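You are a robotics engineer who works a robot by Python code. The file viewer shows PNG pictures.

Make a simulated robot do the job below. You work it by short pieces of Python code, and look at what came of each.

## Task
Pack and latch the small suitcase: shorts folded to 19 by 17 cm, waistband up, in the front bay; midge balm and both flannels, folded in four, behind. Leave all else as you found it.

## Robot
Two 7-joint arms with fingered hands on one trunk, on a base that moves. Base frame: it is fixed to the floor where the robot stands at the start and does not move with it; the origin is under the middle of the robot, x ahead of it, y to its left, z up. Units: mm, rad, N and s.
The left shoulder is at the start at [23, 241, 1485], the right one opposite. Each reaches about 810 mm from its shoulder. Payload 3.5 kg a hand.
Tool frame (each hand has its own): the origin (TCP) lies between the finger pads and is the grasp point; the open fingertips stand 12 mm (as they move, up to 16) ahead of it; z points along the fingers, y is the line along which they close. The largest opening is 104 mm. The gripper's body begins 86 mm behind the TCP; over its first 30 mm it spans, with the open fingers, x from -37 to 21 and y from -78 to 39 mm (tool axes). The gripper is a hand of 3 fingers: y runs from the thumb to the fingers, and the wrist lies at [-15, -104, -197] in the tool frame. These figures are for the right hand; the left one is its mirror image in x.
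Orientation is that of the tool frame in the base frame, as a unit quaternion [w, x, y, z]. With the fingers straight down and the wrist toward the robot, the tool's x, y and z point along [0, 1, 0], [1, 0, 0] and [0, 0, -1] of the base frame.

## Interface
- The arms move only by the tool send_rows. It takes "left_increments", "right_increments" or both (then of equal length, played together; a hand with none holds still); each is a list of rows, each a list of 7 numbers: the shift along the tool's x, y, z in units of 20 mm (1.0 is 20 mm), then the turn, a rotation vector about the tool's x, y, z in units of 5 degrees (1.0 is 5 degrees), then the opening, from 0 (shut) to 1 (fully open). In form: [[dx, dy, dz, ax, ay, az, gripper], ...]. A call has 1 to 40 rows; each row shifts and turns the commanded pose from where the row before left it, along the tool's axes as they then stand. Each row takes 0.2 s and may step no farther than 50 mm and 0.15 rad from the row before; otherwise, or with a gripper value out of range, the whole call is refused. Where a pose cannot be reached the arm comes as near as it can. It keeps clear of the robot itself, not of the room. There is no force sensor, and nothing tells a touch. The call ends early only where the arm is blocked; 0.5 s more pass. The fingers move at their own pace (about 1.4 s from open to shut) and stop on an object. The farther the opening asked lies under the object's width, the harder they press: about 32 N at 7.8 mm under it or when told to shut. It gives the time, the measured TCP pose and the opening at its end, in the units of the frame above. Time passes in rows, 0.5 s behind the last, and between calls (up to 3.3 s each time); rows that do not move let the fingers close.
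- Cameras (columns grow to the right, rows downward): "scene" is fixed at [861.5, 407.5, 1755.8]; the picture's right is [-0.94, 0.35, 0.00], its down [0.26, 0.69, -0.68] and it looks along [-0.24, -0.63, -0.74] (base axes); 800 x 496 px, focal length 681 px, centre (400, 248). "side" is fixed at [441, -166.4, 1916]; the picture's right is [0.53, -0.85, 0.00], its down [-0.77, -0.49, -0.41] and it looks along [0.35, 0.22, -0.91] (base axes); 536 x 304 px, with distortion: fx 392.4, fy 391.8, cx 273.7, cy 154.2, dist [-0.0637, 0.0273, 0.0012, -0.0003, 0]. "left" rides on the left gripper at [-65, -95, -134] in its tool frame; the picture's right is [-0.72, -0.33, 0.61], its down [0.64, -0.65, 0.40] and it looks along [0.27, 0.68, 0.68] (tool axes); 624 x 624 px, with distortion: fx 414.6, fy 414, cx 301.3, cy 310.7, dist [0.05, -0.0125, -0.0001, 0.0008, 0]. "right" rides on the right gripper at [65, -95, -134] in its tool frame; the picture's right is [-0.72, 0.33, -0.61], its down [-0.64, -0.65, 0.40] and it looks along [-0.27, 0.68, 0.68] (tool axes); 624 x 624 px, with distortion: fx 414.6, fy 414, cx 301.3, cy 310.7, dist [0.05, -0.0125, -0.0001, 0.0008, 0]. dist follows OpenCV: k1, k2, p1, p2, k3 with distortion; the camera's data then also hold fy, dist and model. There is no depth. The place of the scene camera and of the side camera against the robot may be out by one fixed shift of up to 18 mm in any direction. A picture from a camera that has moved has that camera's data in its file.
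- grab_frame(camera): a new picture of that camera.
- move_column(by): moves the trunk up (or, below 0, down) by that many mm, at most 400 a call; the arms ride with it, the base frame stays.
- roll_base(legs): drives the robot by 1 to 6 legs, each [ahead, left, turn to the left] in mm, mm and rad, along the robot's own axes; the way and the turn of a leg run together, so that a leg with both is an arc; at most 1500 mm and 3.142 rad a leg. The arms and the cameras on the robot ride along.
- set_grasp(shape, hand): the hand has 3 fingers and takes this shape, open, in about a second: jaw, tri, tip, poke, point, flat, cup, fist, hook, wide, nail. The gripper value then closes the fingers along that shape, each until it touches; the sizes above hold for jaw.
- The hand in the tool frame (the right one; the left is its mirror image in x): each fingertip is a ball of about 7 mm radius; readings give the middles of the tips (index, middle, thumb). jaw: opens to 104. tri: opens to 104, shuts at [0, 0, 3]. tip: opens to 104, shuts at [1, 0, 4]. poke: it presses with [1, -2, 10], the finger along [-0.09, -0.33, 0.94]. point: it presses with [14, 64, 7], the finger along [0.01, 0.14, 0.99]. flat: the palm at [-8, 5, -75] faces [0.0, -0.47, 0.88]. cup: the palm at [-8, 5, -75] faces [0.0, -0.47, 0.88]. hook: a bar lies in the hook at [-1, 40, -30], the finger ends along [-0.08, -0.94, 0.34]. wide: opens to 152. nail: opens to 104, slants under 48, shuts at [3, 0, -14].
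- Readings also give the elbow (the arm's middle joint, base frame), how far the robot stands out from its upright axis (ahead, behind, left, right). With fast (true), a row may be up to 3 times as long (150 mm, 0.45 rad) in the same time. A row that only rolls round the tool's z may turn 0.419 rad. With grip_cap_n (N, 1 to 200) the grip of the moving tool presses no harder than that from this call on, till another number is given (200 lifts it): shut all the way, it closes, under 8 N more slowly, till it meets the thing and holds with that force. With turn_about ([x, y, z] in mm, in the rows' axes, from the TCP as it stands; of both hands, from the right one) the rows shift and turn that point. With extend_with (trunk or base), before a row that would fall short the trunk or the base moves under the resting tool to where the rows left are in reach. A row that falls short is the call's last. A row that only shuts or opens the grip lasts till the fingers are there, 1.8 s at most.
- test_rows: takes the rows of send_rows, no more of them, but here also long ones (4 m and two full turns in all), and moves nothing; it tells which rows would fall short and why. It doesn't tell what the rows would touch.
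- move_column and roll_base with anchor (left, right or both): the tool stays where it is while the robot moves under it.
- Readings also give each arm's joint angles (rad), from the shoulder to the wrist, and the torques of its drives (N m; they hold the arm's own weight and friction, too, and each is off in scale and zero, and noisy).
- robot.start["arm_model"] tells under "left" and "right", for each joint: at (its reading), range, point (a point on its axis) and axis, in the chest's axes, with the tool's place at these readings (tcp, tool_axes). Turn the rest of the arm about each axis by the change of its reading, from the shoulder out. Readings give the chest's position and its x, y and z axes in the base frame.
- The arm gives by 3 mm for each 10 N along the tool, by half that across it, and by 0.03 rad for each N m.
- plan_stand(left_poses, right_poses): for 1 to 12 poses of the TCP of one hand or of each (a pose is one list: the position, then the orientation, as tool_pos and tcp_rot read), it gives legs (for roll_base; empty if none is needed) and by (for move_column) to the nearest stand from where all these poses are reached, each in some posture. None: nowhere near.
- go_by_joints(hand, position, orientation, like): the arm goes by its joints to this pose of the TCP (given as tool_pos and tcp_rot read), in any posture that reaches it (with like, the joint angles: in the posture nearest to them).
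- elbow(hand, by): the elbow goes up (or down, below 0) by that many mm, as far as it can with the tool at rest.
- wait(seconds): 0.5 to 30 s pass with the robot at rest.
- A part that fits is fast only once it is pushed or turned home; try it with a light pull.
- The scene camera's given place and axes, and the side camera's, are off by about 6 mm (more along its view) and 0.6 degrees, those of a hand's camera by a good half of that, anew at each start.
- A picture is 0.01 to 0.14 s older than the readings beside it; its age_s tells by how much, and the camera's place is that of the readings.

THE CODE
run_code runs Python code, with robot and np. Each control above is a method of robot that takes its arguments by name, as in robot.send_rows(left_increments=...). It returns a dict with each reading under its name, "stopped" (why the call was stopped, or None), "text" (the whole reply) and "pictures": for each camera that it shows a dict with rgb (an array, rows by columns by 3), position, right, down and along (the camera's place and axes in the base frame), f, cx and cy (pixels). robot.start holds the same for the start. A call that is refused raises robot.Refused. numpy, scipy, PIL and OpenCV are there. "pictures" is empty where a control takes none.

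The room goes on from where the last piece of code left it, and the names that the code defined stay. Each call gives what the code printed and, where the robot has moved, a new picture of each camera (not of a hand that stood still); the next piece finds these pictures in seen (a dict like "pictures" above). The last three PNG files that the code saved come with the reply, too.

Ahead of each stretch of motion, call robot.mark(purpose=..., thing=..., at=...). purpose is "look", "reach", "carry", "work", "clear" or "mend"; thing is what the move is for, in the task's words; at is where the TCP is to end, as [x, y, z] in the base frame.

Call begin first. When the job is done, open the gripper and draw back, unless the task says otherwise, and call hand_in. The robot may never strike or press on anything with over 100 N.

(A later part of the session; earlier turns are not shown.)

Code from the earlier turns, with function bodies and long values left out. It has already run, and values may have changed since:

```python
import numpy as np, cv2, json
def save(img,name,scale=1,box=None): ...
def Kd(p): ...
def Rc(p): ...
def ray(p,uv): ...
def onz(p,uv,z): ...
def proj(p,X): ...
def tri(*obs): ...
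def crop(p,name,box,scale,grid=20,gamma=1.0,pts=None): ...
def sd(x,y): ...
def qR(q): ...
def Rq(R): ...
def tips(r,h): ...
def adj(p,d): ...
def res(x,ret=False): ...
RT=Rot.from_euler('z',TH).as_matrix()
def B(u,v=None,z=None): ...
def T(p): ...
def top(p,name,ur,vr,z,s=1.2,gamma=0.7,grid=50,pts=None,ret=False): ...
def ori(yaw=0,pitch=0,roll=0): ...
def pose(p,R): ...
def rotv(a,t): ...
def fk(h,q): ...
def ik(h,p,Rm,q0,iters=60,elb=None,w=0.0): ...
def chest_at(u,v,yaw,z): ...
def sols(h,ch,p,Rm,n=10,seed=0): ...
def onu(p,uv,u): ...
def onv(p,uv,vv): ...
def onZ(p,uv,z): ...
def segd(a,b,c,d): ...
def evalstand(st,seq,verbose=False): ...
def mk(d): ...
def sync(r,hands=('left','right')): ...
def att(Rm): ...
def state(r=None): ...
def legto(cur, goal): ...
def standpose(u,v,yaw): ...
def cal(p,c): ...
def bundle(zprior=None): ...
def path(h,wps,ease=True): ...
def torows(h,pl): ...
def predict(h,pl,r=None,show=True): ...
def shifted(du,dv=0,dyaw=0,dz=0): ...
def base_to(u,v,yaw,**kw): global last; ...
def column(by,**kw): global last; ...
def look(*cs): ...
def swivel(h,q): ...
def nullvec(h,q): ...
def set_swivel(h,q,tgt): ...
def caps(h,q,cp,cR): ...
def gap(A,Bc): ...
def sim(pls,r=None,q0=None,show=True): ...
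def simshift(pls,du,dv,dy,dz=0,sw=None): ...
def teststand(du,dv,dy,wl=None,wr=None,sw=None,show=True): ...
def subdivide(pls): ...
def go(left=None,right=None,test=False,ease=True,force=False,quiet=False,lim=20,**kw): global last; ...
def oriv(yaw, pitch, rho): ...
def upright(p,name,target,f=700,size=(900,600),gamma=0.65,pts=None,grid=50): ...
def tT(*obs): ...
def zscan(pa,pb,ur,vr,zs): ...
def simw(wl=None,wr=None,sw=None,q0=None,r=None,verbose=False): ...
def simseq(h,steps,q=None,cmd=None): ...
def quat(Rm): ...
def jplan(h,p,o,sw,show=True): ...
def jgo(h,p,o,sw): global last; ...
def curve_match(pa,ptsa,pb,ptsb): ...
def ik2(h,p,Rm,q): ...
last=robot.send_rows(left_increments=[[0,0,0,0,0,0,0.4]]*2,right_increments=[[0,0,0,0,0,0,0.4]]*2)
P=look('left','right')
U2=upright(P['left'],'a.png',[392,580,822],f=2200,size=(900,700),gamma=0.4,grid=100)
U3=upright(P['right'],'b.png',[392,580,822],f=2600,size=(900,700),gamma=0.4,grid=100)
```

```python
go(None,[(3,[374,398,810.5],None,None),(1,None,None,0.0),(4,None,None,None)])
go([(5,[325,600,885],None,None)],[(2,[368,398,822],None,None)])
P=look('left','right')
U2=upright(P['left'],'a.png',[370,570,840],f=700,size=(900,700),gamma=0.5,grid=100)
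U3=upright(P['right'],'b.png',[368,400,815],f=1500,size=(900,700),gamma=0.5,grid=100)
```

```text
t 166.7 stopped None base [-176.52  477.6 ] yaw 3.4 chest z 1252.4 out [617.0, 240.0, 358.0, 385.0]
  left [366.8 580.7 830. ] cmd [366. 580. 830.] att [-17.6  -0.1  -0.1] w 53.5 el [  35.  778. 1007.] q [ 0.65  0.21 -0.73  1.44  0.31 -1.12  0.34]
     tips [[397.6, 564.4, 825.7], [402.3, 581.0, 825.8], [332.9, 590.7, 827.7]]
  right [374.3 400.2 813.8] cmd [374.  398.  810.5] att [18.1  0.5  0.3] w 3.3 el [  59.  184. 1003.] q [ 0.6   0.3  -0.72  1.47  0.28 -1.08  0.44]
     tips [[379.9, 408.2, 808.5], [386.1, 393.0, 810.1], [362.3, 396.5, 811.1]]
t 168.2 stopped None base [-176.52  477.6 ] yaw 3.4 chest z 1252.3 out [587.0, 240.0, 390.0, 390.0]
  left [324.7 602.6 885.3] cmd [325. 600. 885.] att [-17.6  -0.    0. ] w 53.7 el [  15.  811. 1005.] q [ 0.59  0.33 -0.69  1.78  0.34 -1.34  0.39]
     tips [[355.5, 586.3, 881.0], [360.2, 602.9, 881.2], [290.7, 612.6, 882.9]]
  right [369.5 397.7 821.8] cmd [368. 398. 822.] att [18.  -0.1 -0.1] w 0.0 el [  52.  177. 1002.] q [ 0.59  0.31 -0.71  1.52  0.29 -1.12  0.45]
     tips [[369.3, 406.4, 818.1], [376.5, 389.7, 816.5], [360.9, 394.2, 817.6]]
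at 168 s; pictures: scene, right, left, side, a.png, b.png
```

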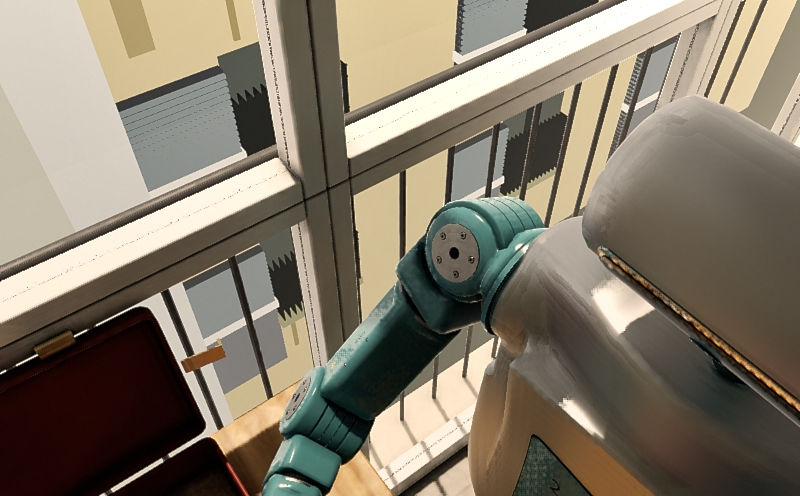

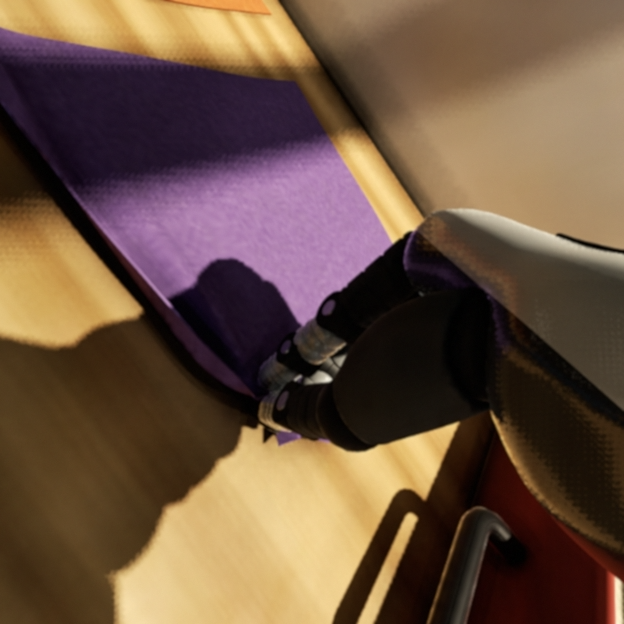

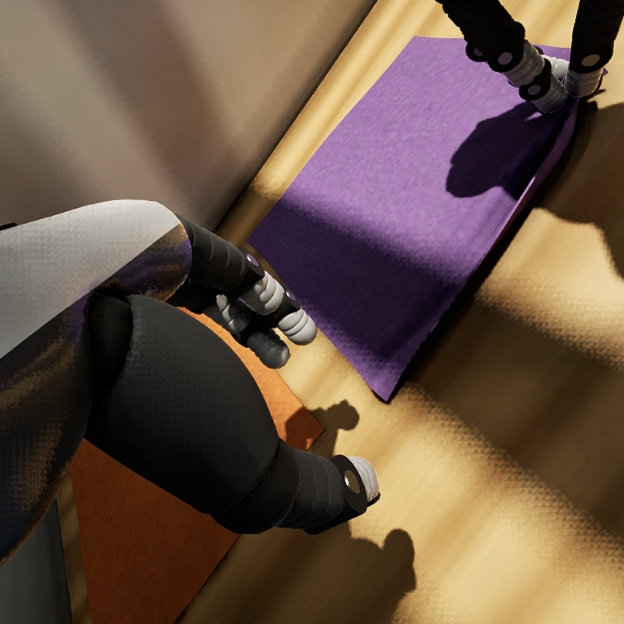

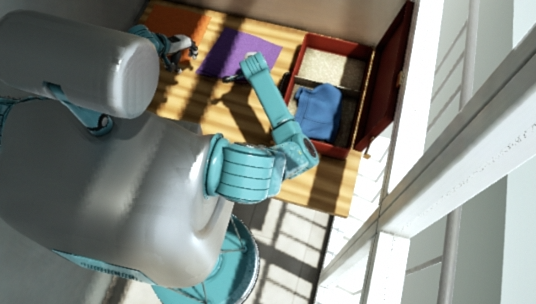

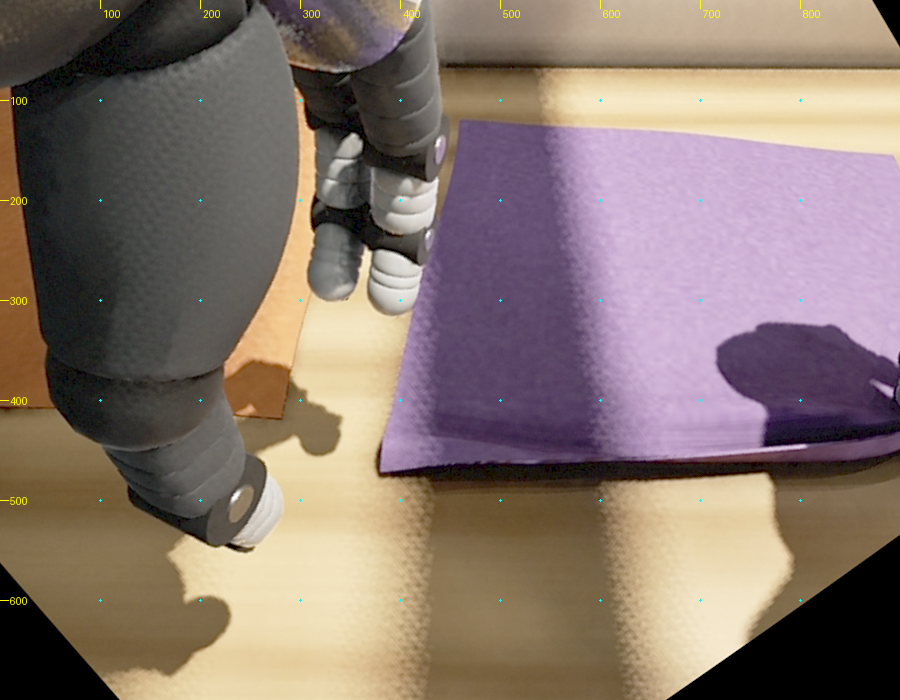

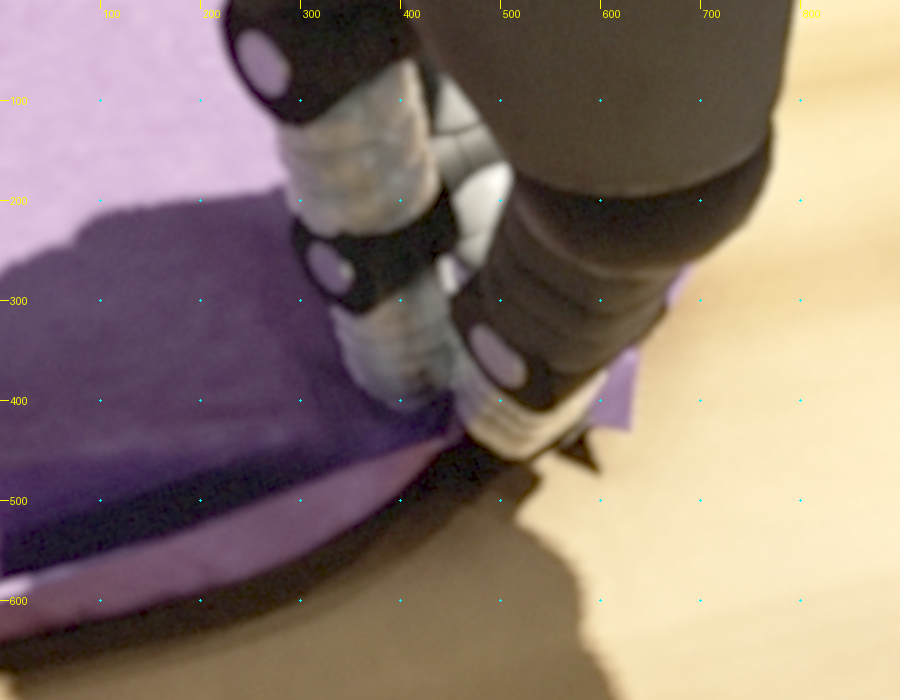

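```python
for z in (804,810): print(z,[onZ(U2,p,z).round().tolist() for p in [(380,472),(430,468),(600,460),(460,121),(893,156)]])
top(P['left'],'a.png',(280,600),(340,660),805,s=2.4,gamma=0.6,grid=20)
```

```text
804 [[345.0, 594.0, 804.0], [347.0, 577.0, 804.0], [350.0, 518.0, 804.0], [567.0, 564.0, 804.0], [533.0, 340.0, 804.0]]
810 [[342.0, 594.0, 810.0], [343.0, 577.0, 810.0], [346.0, 519.0, 810.0], [557.0, 564.0, 810.0], [524.0, 346.0, 810.0]]
at 168 s; pictures: a.png
```

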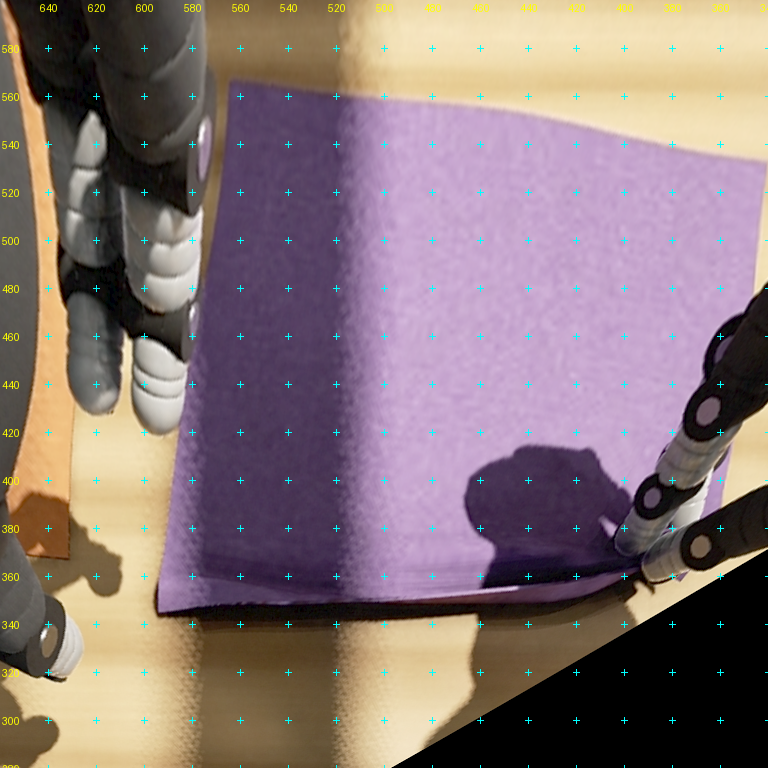

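```python
robot.mark(purpose='reach',thing='purple flannel',at=B([366,571,811]).tolist())
go([(4,[364,573,840],None,None),(3,[366,571,810.5],None,None),(1,None,None,0.0),(4,None,None,None)])
robot.mark(purpose='work',thing='purple flannel',at=B([330,578,835]).tolist())
go([(3,[330,576,835],None,None)],[(3,[330,400,835],None,None)])
P=look('left','right')
top(P['left'],'a.png',(280,600),(340,660),805,s=2.4,gamma=0.6,grid=20); top(P['right'],'b.png',(280,600),(340,660),805,s=2.4,gamma=0.6,grid=20)
```

```text
t 172.2 stopped None base [-176.52  477.6 ] yaw 3.4 chest z 1252.3 out [601.0, 240.0, 348.0, 389.0]
  left [365.2 571.8 813.2] cmd [366.  571.  810.5] att [-17.8   0.2  -0.2] w 11.0 el [  33.  769. 1005.] q [ 0.64  0.18 -0.74  1.38  0.27 -1.06  0.35]
     tips [[372.6, 563.2, 809.0], [378.9, 578.6, 809.1], [351.1, 575.9, 810.3]]
  right [369.4 398.  821.8] cmd [368. 398. 822.] att [18.  -0.1 -0.1] w 0.0 el [  52.  177. 1002.] q [ 0.59  0.31 -0.71  1.52  0.29 -1.12  0.45]
     tips [[367.7, 405.6, 817.8], [376.5, 389.9, 816.5], [360.9, 394.5, 817.6]]
t 173.6 stopped None base [-176.52  477.6 ] yaw 3.4 chest z 1251.8 out [559.0, 240.0, 371.0, 399.0]
  left [330.2 576.6 836. ] cmd [330. 576. 835.] att [-17.7  -0.2  -0. ] w 0.0 el [ 14. 793. 995.] q [ 0.57  0.26 -0.75  1.62  0.27 -1.2   0.41]
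     tips [[331.0, 567.1, 831.5], [333.9, 586.7, 833.1], [324.1, 580.3, 832.7]]
  right [330.1 400.2 835.3] cmd [330. 400. 835.] att [18.  -0.1 -0.1] w 0.0 el [ 33. 167. 993.] q [ 0.51  0.35 -0.71  1.72  0.24 -1.23  0.51]
     tips [[328.3, 407.9, 831.3], [337.1, 392.2, 830.0], [321.5, 396.7, 831.1]]
at 174 s; pictures: scene, right, left, side, a.png, b.png
```

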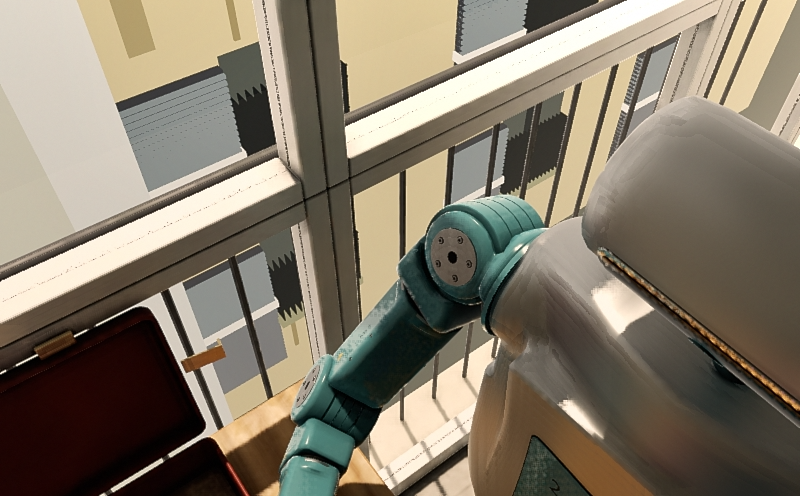

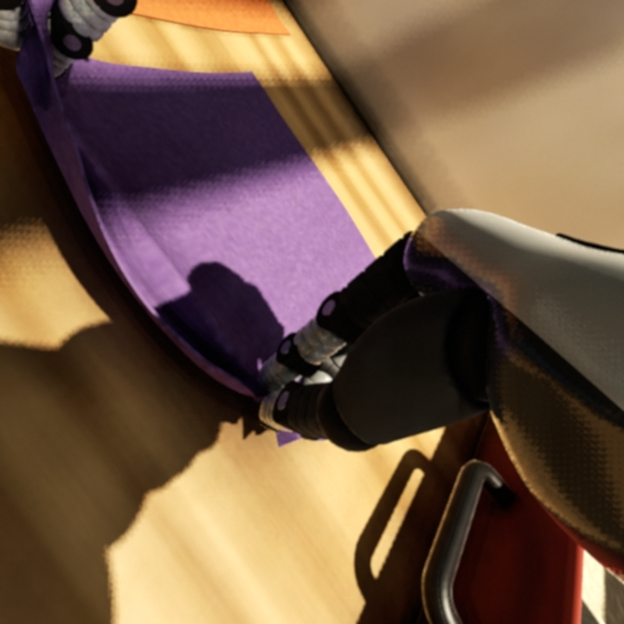

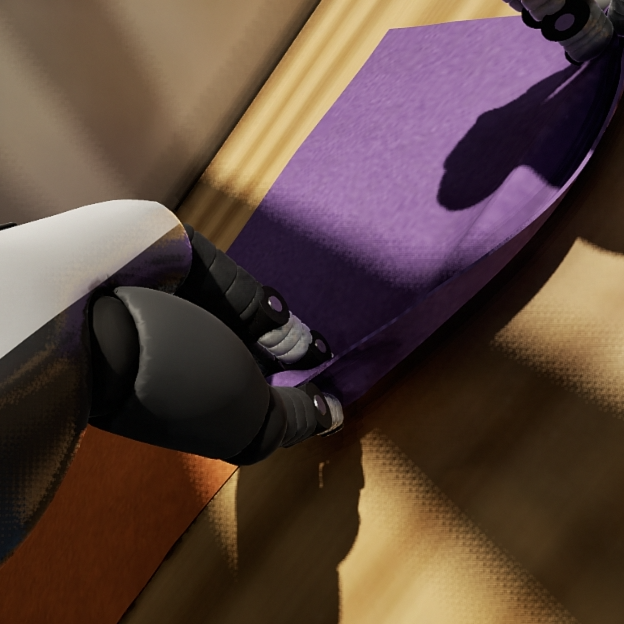

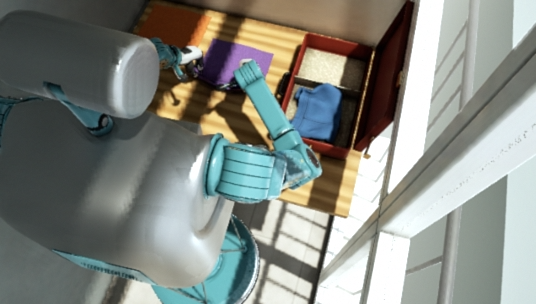

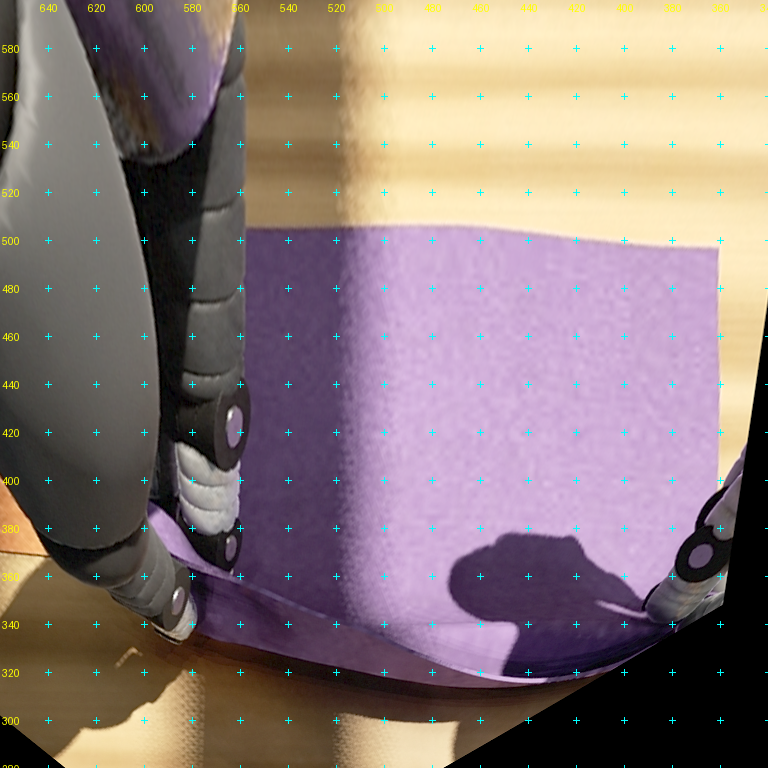

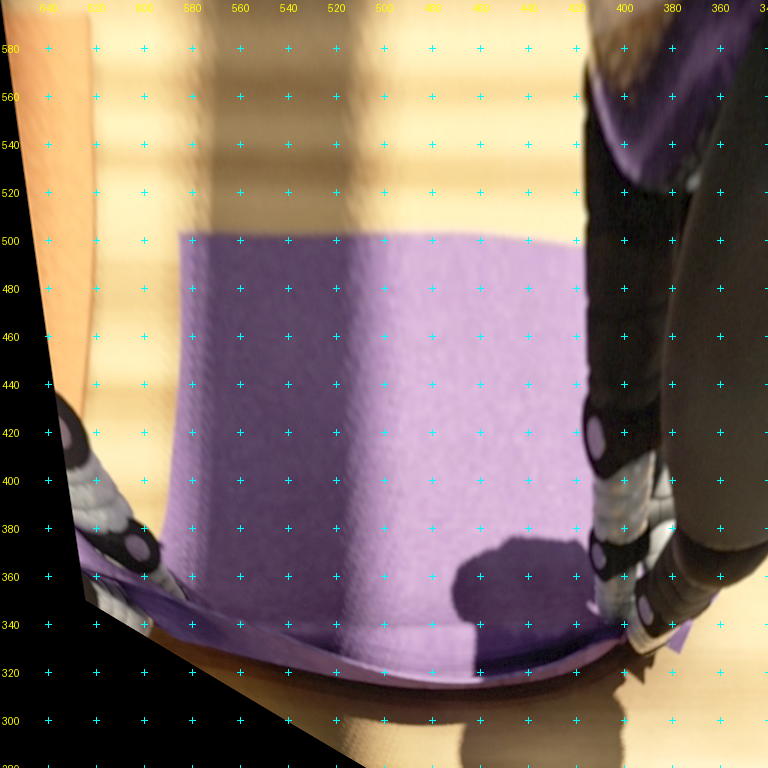

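```python
wl=[(6,[215,572,830],ori(-14,0),None)]; wr=[(6,[215,396,830],ori(16,0),None)]
go(wl,wr,test=True)
def arc(u0,v,uend,zend,h=75):
    return [(3,[u0-22,v,868],None,None),(3,[u0-5,v,900],None,None),(3,[u0+45,v,900],None,None),(3,[uend-30,v,862],None,None),(3,[uend,v,zend],None,None)]
go(wl+arc(215,572,335,828),wr+arc(215,396,335,828),test=True)
```

```text
every row is in reach
 sim {'wall': 26.0, 'win': 96.0, 'back': 264.0, 'gap': 42.0, 'mg': 0.4, 'low': 889.0}
    left end el [-68. 813. 968.] wr [ 117.  612. 1027.] [ 0.28  0.35 -0.81  2.03  0.03 -1.34  0.61] swivel 31.0
    right end el [-47. 133. 975.] wr [ 119.  353. 1027.] [ 0.22  0.45 -0.76  2.11  0.03 -1.35  0.68] swivel 35.0
every row is in reach
 sim {'wall': 23.0, 'win': 94.0, 'back': 250.0, 'gap': 42.0, 'mg': 0.2, 'low': 887.0}
    left end el [ 13. 776. 991.] wr [ 237.  612. 1025.] [ 0.55  0.2  -0.73  1.58  0.18 -1.2   0.45] swivel 32.0
    right end el [ 29. 171. 990.] wr [ 239.  353. 1025.] [ 0.49  0.33 -0.68  1.69  0.21 -1.22  0.51] swivel 35.0
at 177 s; pictures: scene, side
```

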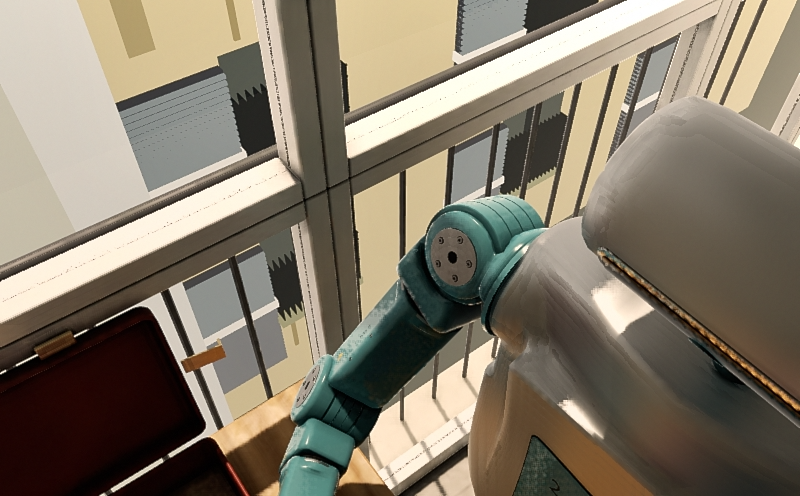

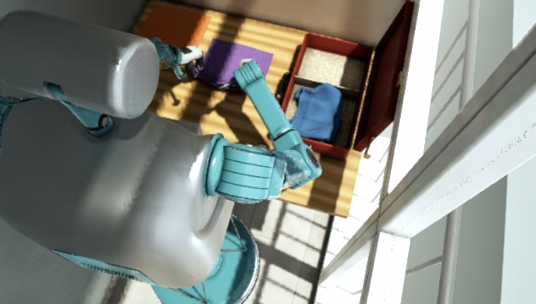

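```python
robot.mark(purpose='work',thing='purple flannel',at=B([362,572,822]).tolist())
go([(5,[245,573,828],ori(-14,0),None),(3,[258,573,858],None,None),(3,[300,573,872],None,None)],[(5,[243,394,828],ori(16,0),None),(3,[256,394,858],None,None),(3,[298,394,872],None,None)])
P=look('left','right')
top(P['left'],'a.png',(220,480),(340,660),804,s=2.4,gamma=0.6,grid=20); top(P['right'],'b.png',(220,480),(340,660),804,s=2.4,gamma=0.6,grid=20)
```

```text
t 180.0 stopped None base [-176.62  477.63] yaw 3.4 chest z 1252.0 out [529.0, 240.0, 367.0, 408.0]
  left [301.  576.3 872.8] cmd [300. 573. 872.] att [-14.   -0.2   0. ] w 0.0 el [  1. 792. 988.] q [ 0.52  0.26 -0.72  1.83  0.2  -1.39  0.49]
     tips [[302.4, 566.8, 868.3], [304.0, 586.6, 869.9], [295.9, 579.1, 869.8]]
  right [297.3 396.2 870.4] cmd [298. 394. 872.] att [16.1 -0.1 -0.1] w 0.0 el [ 20. 153. 989.] q [ 0.46  0.39 -0.69  1.94  0.21 -1.4   0.57]
     tips [[295.8, 403.9, 866.4], [304.3, 388.6, 865.5], [288.6, 393.1, 866.7]]
at 180 s; pictures: scene, right, left, side, a.png, b.png
```

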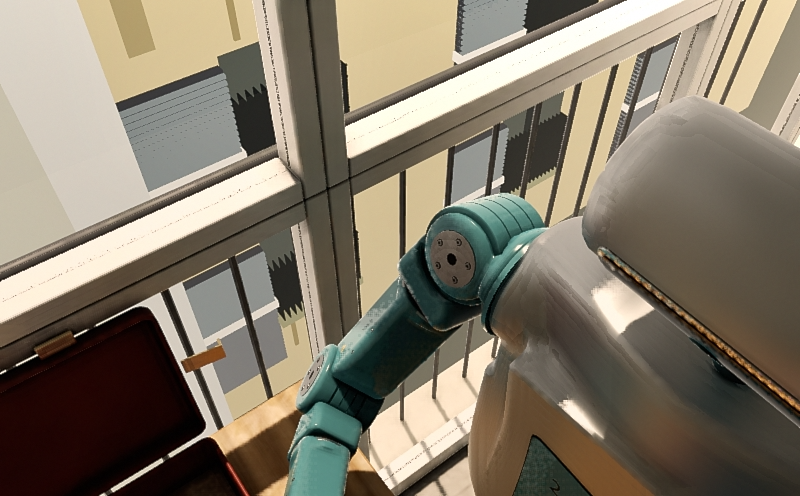

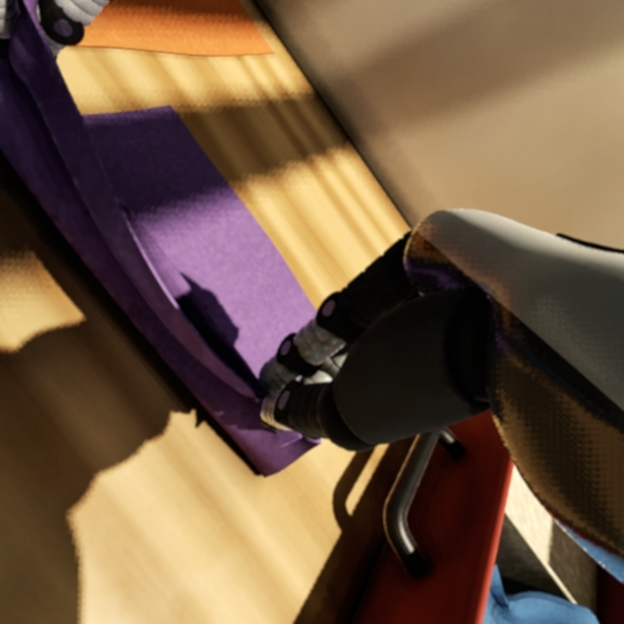

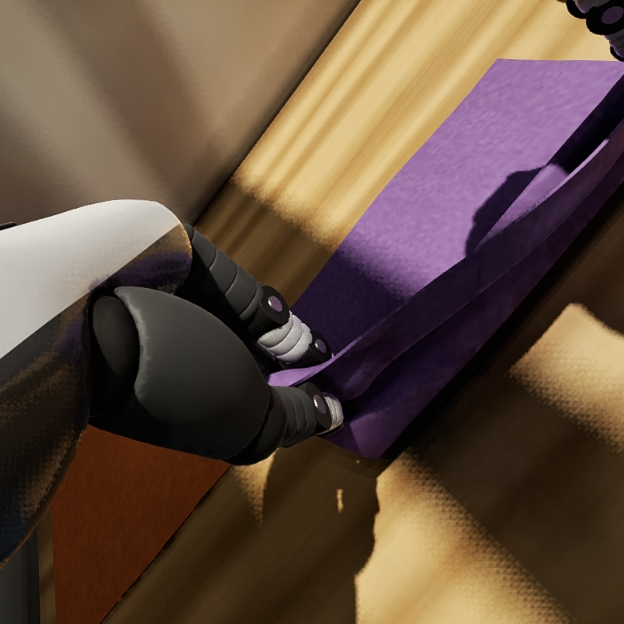

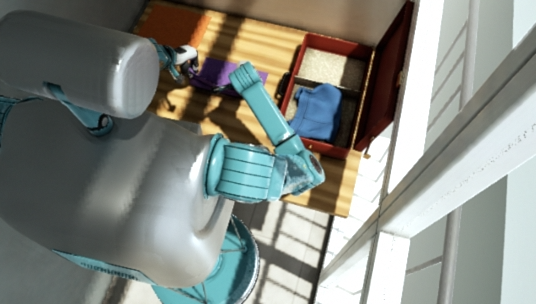

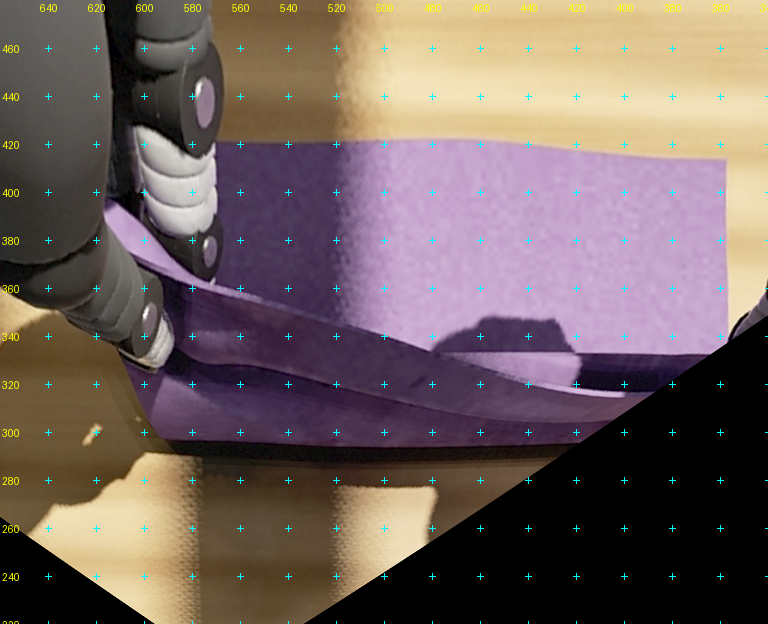

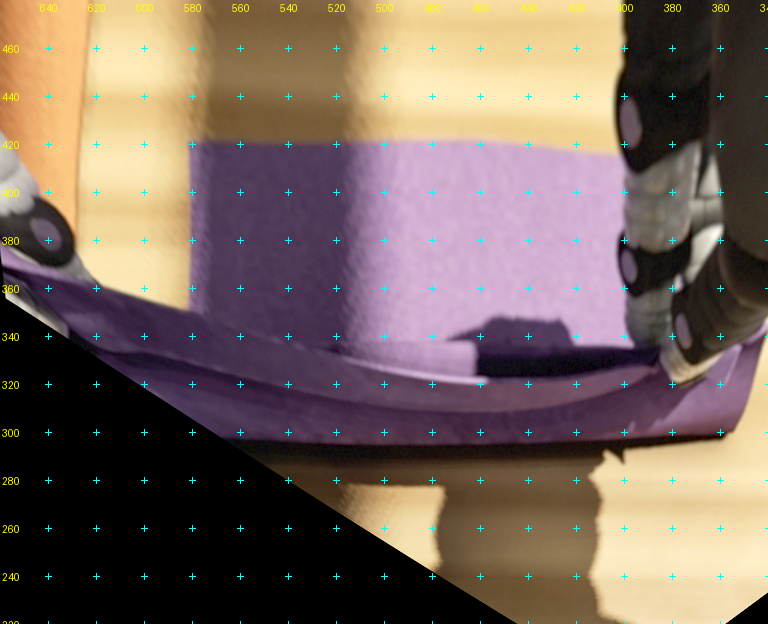

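```python
state()
robot.mark(purpose='work',thing='purple flannel',at=B([370,562,824]).tolist())
go([(3,[350,566,852],None,None),(3,[371,562,824],ori(-12,-8),None)],[(3,[344,387,852],None,None),(3,[363,383,824],ori(14,-8),None)])
P=look('left','right')
top(P['left'],'a.png',(240,480),(330,630),805,s=2.8,gamma=0.5,grid=20); top(P['right'],'b.png',(240,480),(330,630),805,s=2.8,gamma=0.5,grid=20)
```

```text
t 180.0 stopped None base [-176.62  477.63] yaw 3.4 chest z 1252.0 out [529.0, 240.0, 367.0, 408.0]
  left [301.  576.3 872.8] cmd [300. 573. 872.] att [-14.   -0.2   0. ] w 0.0 el [  1. 792. 988.] q [ 0.52  0.26 -0.72  1.83  0.2  -1.39  0.49]
     tips [[302.4, 566.8, 868.3], [304.0, 586.6, 869.9], [295.9, 579.1, 869.8]]
  right [297.3 396.2 870.4] cmd [298. 394. 872.] att [16.1 -0.1 -0.1] w 0.0 el [ 20. 153. 989.] q [ 0.46  0.39 -0.69  1.94  0.21 -1.4   0.57]
     tips [[295.8, 403.9, 866.4], [304.3, 388.6, 865.5], [288.6, 393.1, 866.7]]
t 182.2 stopped None base [-176.62  477.63] yaw 3.4 chest z 1252.0 out [609.0, 240.0, 316.0, 381.0]
  left [371.5 563.2 824. ] cmd [371. 562. 824.] att [-11.9  -8.   -0.1] w 0.0 el [  60.  738. 1019.] q [ 0.73  0.07 -0.71  1.25  0.26 -1.24  0.4 ]
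     tips [[372.6, 554.0, 819.0], [373.8, 573.7, 821.0], [365.9, 565.9, 821.8]]
  right [363.3 383.8 822.4] cmd [363. 383. 824.] att [13.9 -7.8  0. ] w 0.0 el [  65.  188. 1010.] q [ 0.64  0.28 -0.68  1.47  0.33 -1.28  0.45]
     tips [[361.5, 391.4, 818.3], [369.4, 375.9, 816.9], [354.1, 380.9, 820.0]]
at 182 s; pictures: scene, right, left, side, a.png, b.png
```

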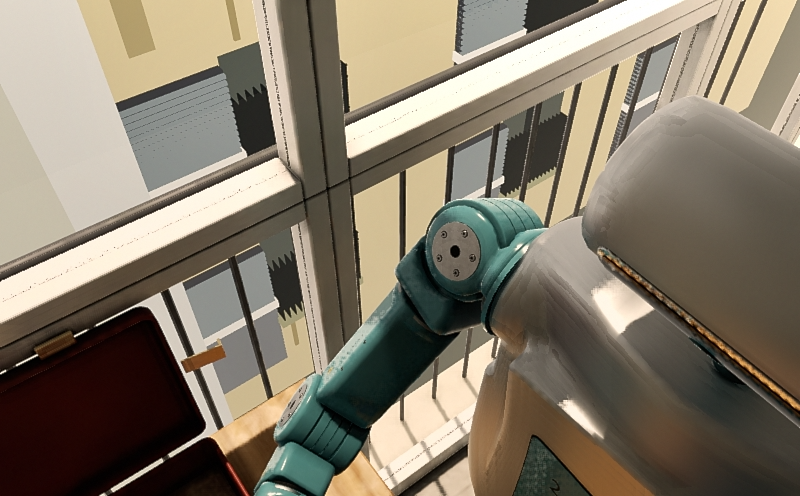

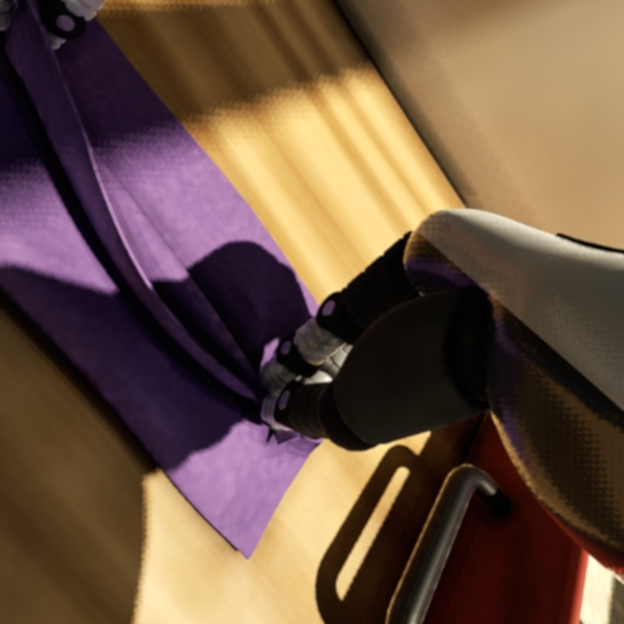

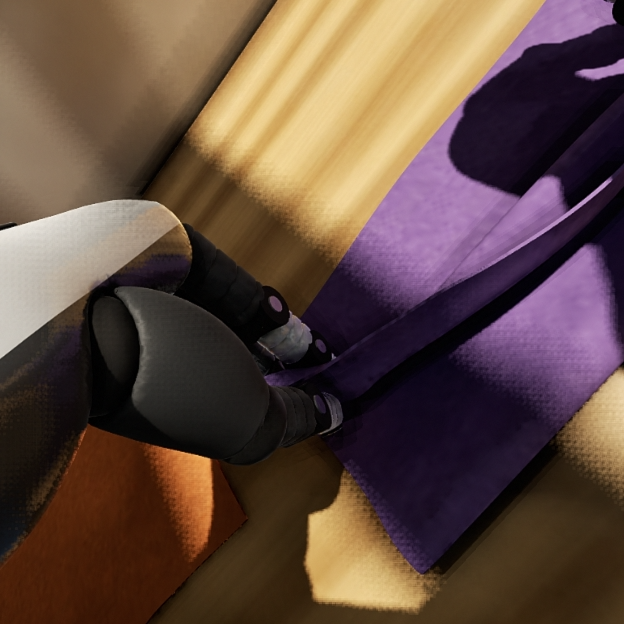

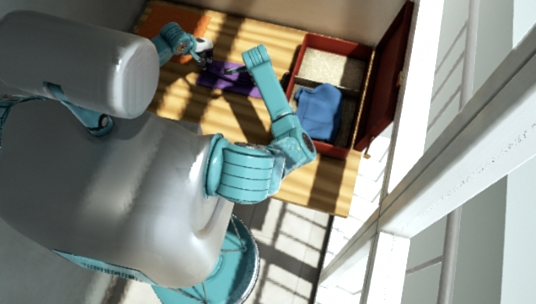

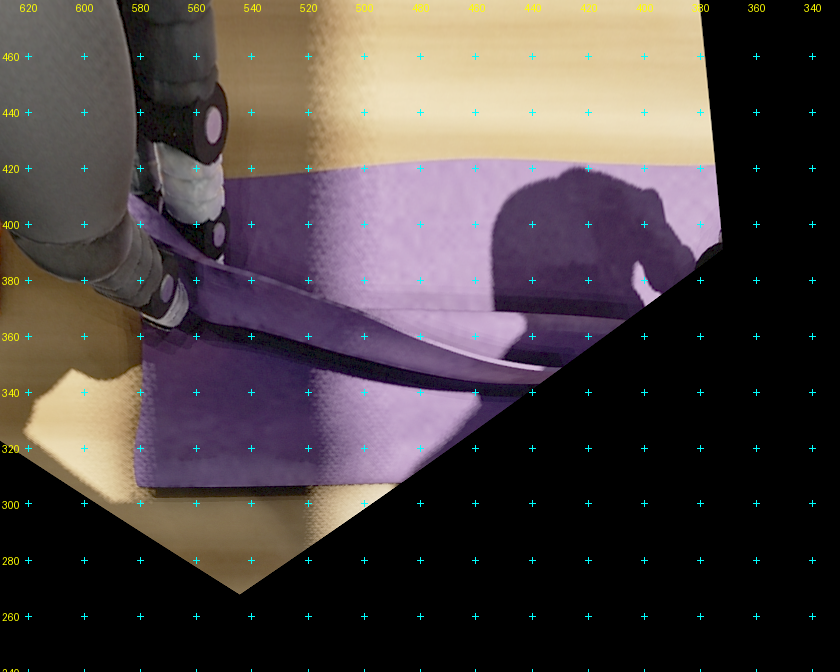

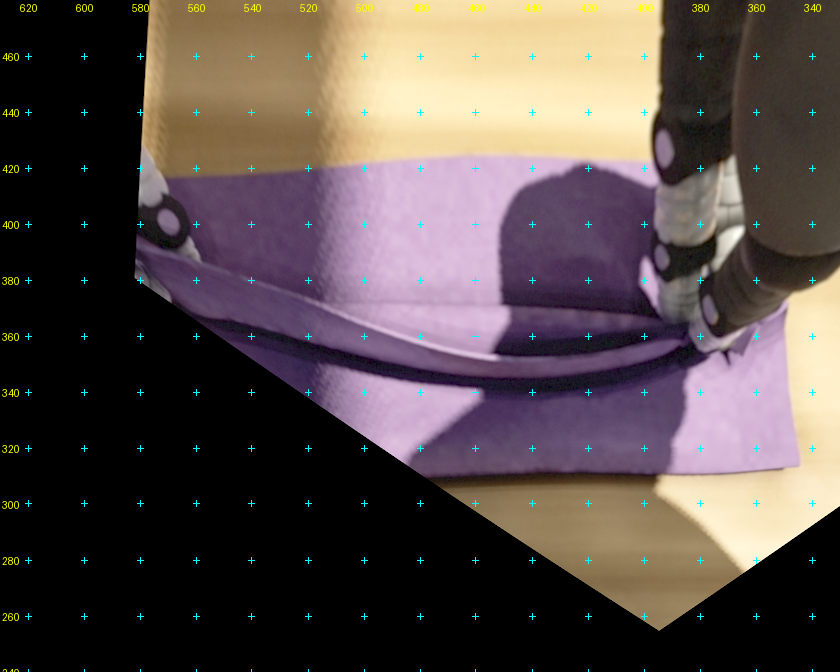

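```python
wl=[(4,[372,561,826],ori(-10,4),0.42),(2,[378,560,817],None,None),(5,[452,556,817],None,None),(4,[440,575,885],ori(-25,5),None)]
wr=[(4,[362,380,826],ori(10,4),0.42),(2,[368,378,817],None,None),(5,[452,378,817],None,None),(4,[440,378,885],ori(20,5),None)]
go(wl,wr)
P=look('left','right','side')
top(P['left'],'a.png',(260,500),(320,630),805,s=2.8,gamma=0.5,grid=20); top(P['right'],'b.png',(260,500),(320,630),805,s=2.8,gamma=0.5,grid=20); top(P['side'],'c.png',(260,500),(320,630),805,s=2.8,gamma=0.6,grid=20)
```

```text
t 189.3 stopped None base [-176.62  477.63] yaw 3.4 chest z 1251.8 out [683.0, 240.0, 345.0, 396.0]
  left [438.9 577.5 884.9] cmd [440. 575. 885.] att [-24.9   5.    0. ] w 43.1 el [  87.  769. 1051.] q [ 0.86  0.16 -0.71  1.21  0.51 -1.01  0.1 ]
     tips [[463.3, 559.3, 883.2], [470.0, 574.7, 883.0], [411.5, 589.8, 879.3]]
  right [438.6 379.3 883.8] cmd [440. 378. 885.] att [20.1  5.2 -0.1] w 44.6 el [  94.  177. 1035.] q [ 0.77  0.33 -0.66  1.4   0.43 -1.07  0.3 ]
     tips [[463.4, 395.6, 882.7], [469.5, 379.2, 882.5], [410.5, 369.7, 878.5]]
at 189 s; pictures: scene, right, left, side, a.png, b.png, c.png
```

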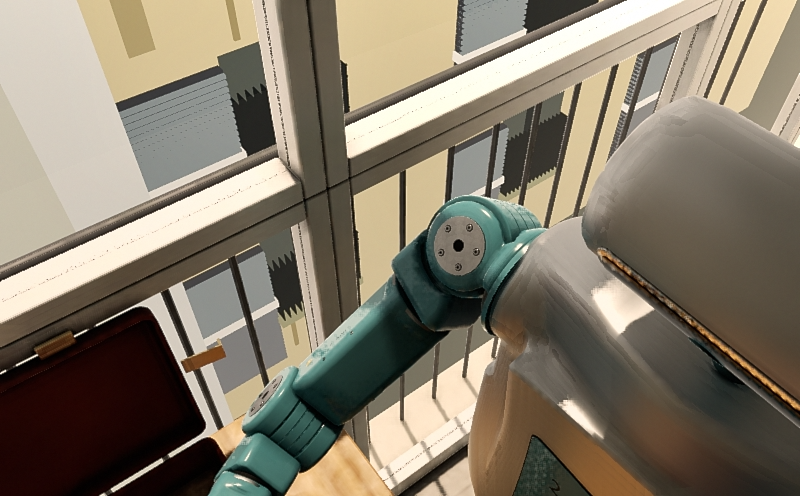

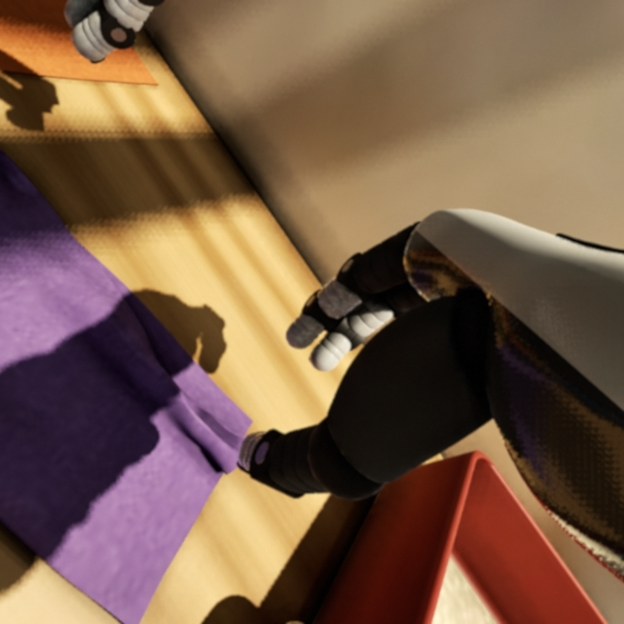

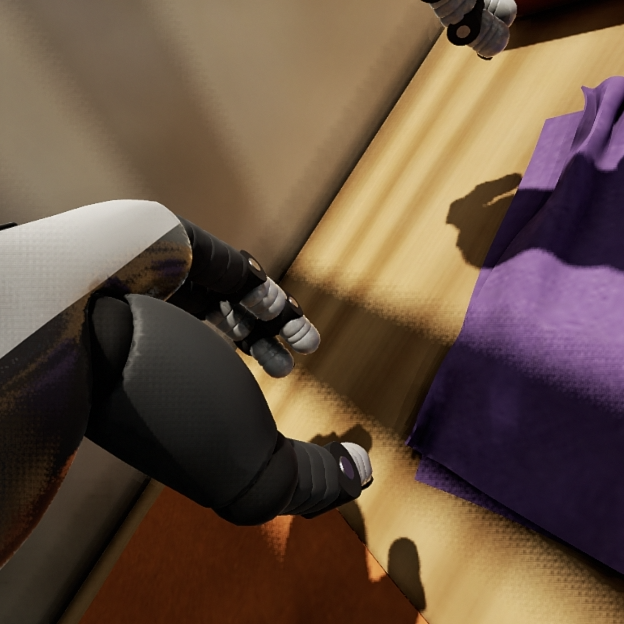

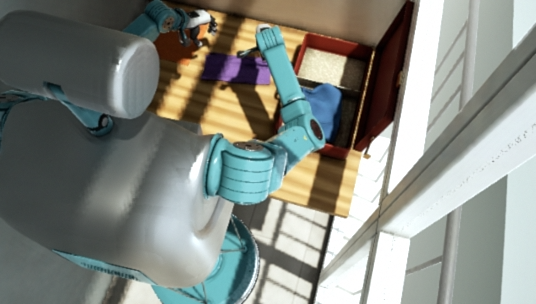

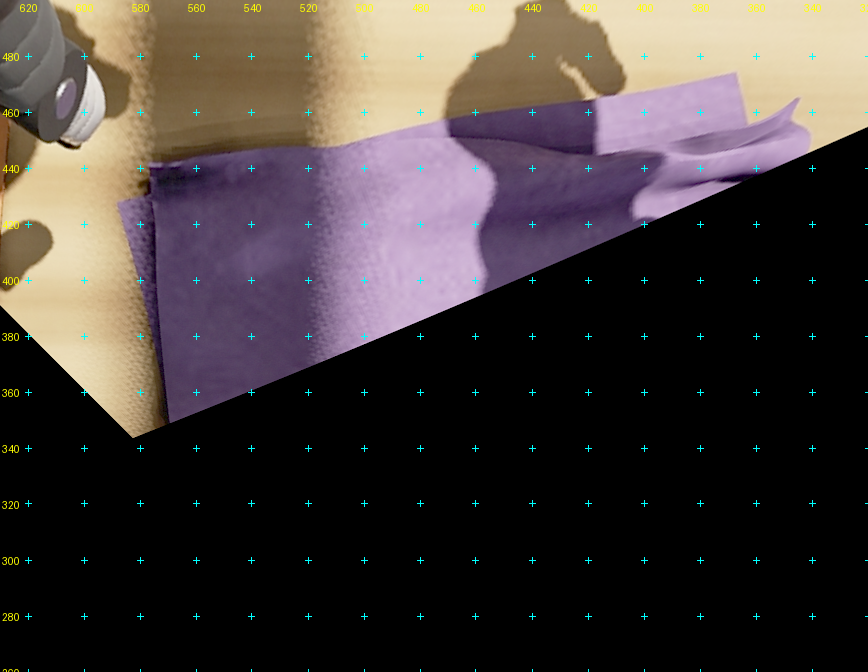

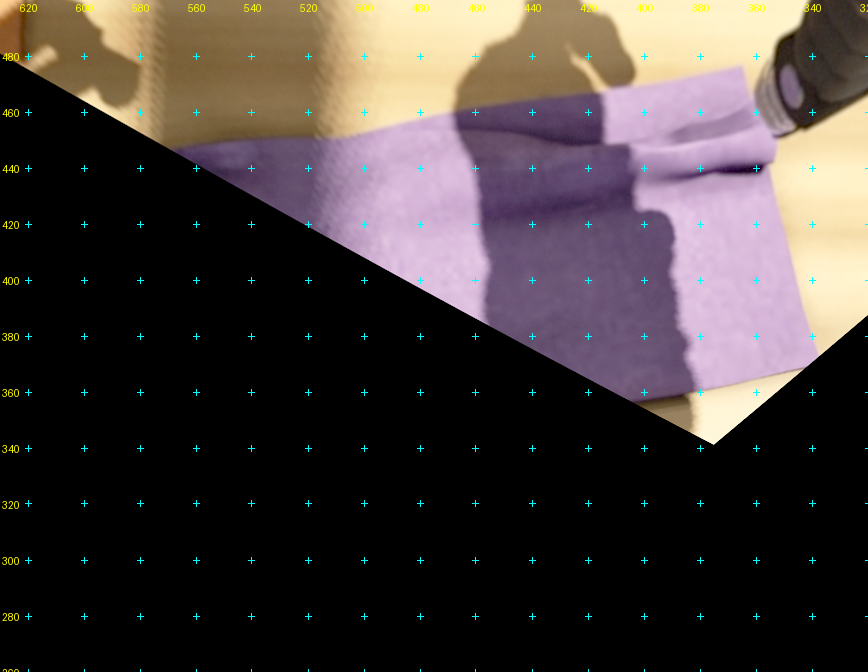

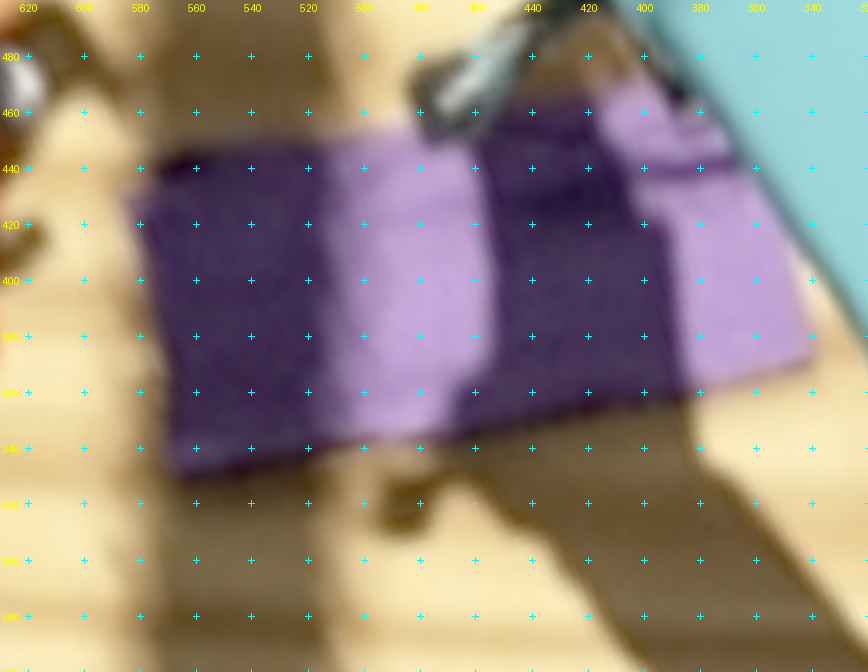

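```python
SC=look('scene')['scene']
def inchest(uv,base,yaw,ys):
    o,v=ray(SC,uv); o=T(o); v=RT.T@v; c,s=np.cos(np.radians(yaw)),np.sin(np.radians(yaw)); M=np.array([[c,s,0],[-s,c,0],[0,0,1]])
    o=M@(o-[base[0],base[1],0]); v=M@v
    return [(o+v*(y-o[1])/v[1]).round().tolist() for y in ys]
print('t123 silhouette',[inchest(p,(-202.65,351.74),-23.2,(-100,-130,-160)) for p in [(450,380),(455,440),(470,485)]])
print('t104 silhouette',[inchest(p,(-245.9,384),11,(-100,-130,-160)) for p in [(455,380),(462,420),(490,460),(520,490)]])
print('t104 panel',[inchest(p,(-245.9,384),11,(-60,-80,-100)) for p in [(515,347),(497,432)]])
cen=[401,463]
for roll in (-20,20):
    Rm=ori(100,0,roll); print(roll,'wrist',(T(B(cen+[812])+Rm@[-15,-104,-197])).round())
```

```text
t123 silhouette [[[138.0, -100.0, 950.0], [126.0, -130.0, 897.0], [114.0, -160.0, 845.0]], [[120.0, -100.0, 770.0], [107.0, -130.0, 705.0], [94.0, -160.0, 641.0]], [[82.0, -100.0, 583.0], [66.0, -130.0, 506.0], [50.0, -160.0, 430.0]]]
t104 silhouette [[[234.0, -100.0, 1229.0], [189.0, -130.0, 1141.0], [143.0, -160.0, 1053.0]], [[214.0, -100.0, 1131.0], [165.0, -130.0, 1026.0], [116.0, -160.0, 921.0]], [[134.0, -100.0, 915.0], [71.0, -130.0, 773.0], [9.0, -160.0, 631.0]], [[-8.0, -100.0, 572.0], [-95.0, -130.0, 370.0], [-183.0, -160.0, 168.0]]]
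t104 panel [[[216.0, -60.0, 1299.0], [174.0, -80.0, 1233.0], [132.0, -100.0, 1167.0]], [[216.0, -60.0, 1160.0], [174.0, -80.0, 1073.0], [131.0, -100.0, 987.0]]]
-20 wrist [ 367.  351. 1002.]
20 wrist [499. 375. 992.]
at 189 s; pictures: none, as the robot has not moved
```

```python
robot.mark(purpose='reach',thing='purple flannel',at=B([400,462,811]).tolist())
oP=ori(100.5,0,-8)
wl=[(10,[330,680,945],ori(-35,10),0.5)]
wr=[(12,[399,462,890],oP,0.66)]
go(wl,wr)
column(-45)
P=look('left','right','side')
top(P['left'],'a.png',(280,520),(310,620),805,s=2.8,gamma=0.5,grid=20,pts=T(tips(last,'right'))); top(P['right'],'b.png',(280,520),(310,620),805,s=2.8,gamma=0.5,grid=20,pts=T(tips(last,'right')))
```

```text
rows split 12 16
every row is in reach
 sim {'wall': -64.0, 'win': 130.0, 'back': 147.0, 'gap': 111.0, 'mg': 0.57, 'low': 943.0}
    left end el [  -7.  903. 1042.] wr [ 226.  771. 1121.] [ 0.58  0.65 -0.53  1.89  0.85 -1.11 -0.02] swivel 47.0
    right end el [ 156.  231. 1103.] wr [ 406.  357. 1088.] [ 1.09  0.17 -0.86  0.86  1.35 -1.27 -1.35] swivel 48.0
Traceback (most recent call last):
  File "code132", line 5, in <module>
    go(wl,wr)
    ~~^^^^^^^
  File "code65", line 27, in go
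    if not ((ok and safe) or force): raise RuntimeError('NOT SENT')
                                     ^^^^^^^^^^^^^^^^^^^^^^^^^^^^^^
RuntimeError: NOT SENT
at 189 s; pictures: scene, side
```

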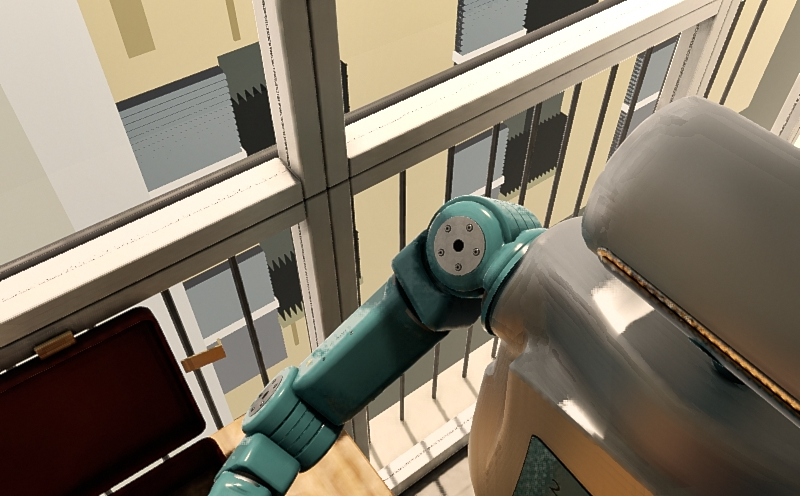

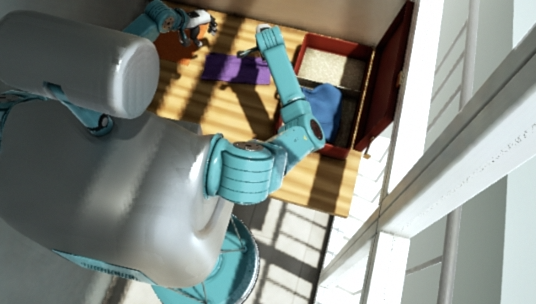

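```python
ql,Rl=jplan('left',[330,690,945],(-15,10),14)
```

```text
q [ 0.38  0.23 -0.18  2.    0.33 -1.4   0.01] 0.0
  tcp [439. 578. 885.] el [  86.  768. 1049.] wr [ 335.  642. 1072.] cam [ 315.  563. 1010.]
  tcp [422. 581. 894.] el [  70.  772. 1033.] wr [ 318.  651. 1079.] cam [ 298.  570. 1019.]
  tcp [407. 592. 904.] el [  52.  776. 1018.] wr [ 299.  664. 1086.] cam [ 281.  582. 1028.]
  tcp [390. 609. 915.] el [  33.  781. 1005.] wr [ 278.  681. 1095.] cam [ 263.  597. 1037.]
  tcp [373. 632. 925.] el [ 12. 785. 993.] wr [ 255.  700. 1103.] cam [ 244.  616. 1045.]
  tcp [353. 660. 935.] el [ -9. 790. 983.] wr [ 230.  720. 1112.] cam [ 223.  636. 1053.]
  tcp [330. 690. 945.] el [-31. 794. 975.] wr [ 201.  740. 1121.] cam [ 200.  657. 1060.]
at 189 s; pictures: none, as the robot has not moved
```

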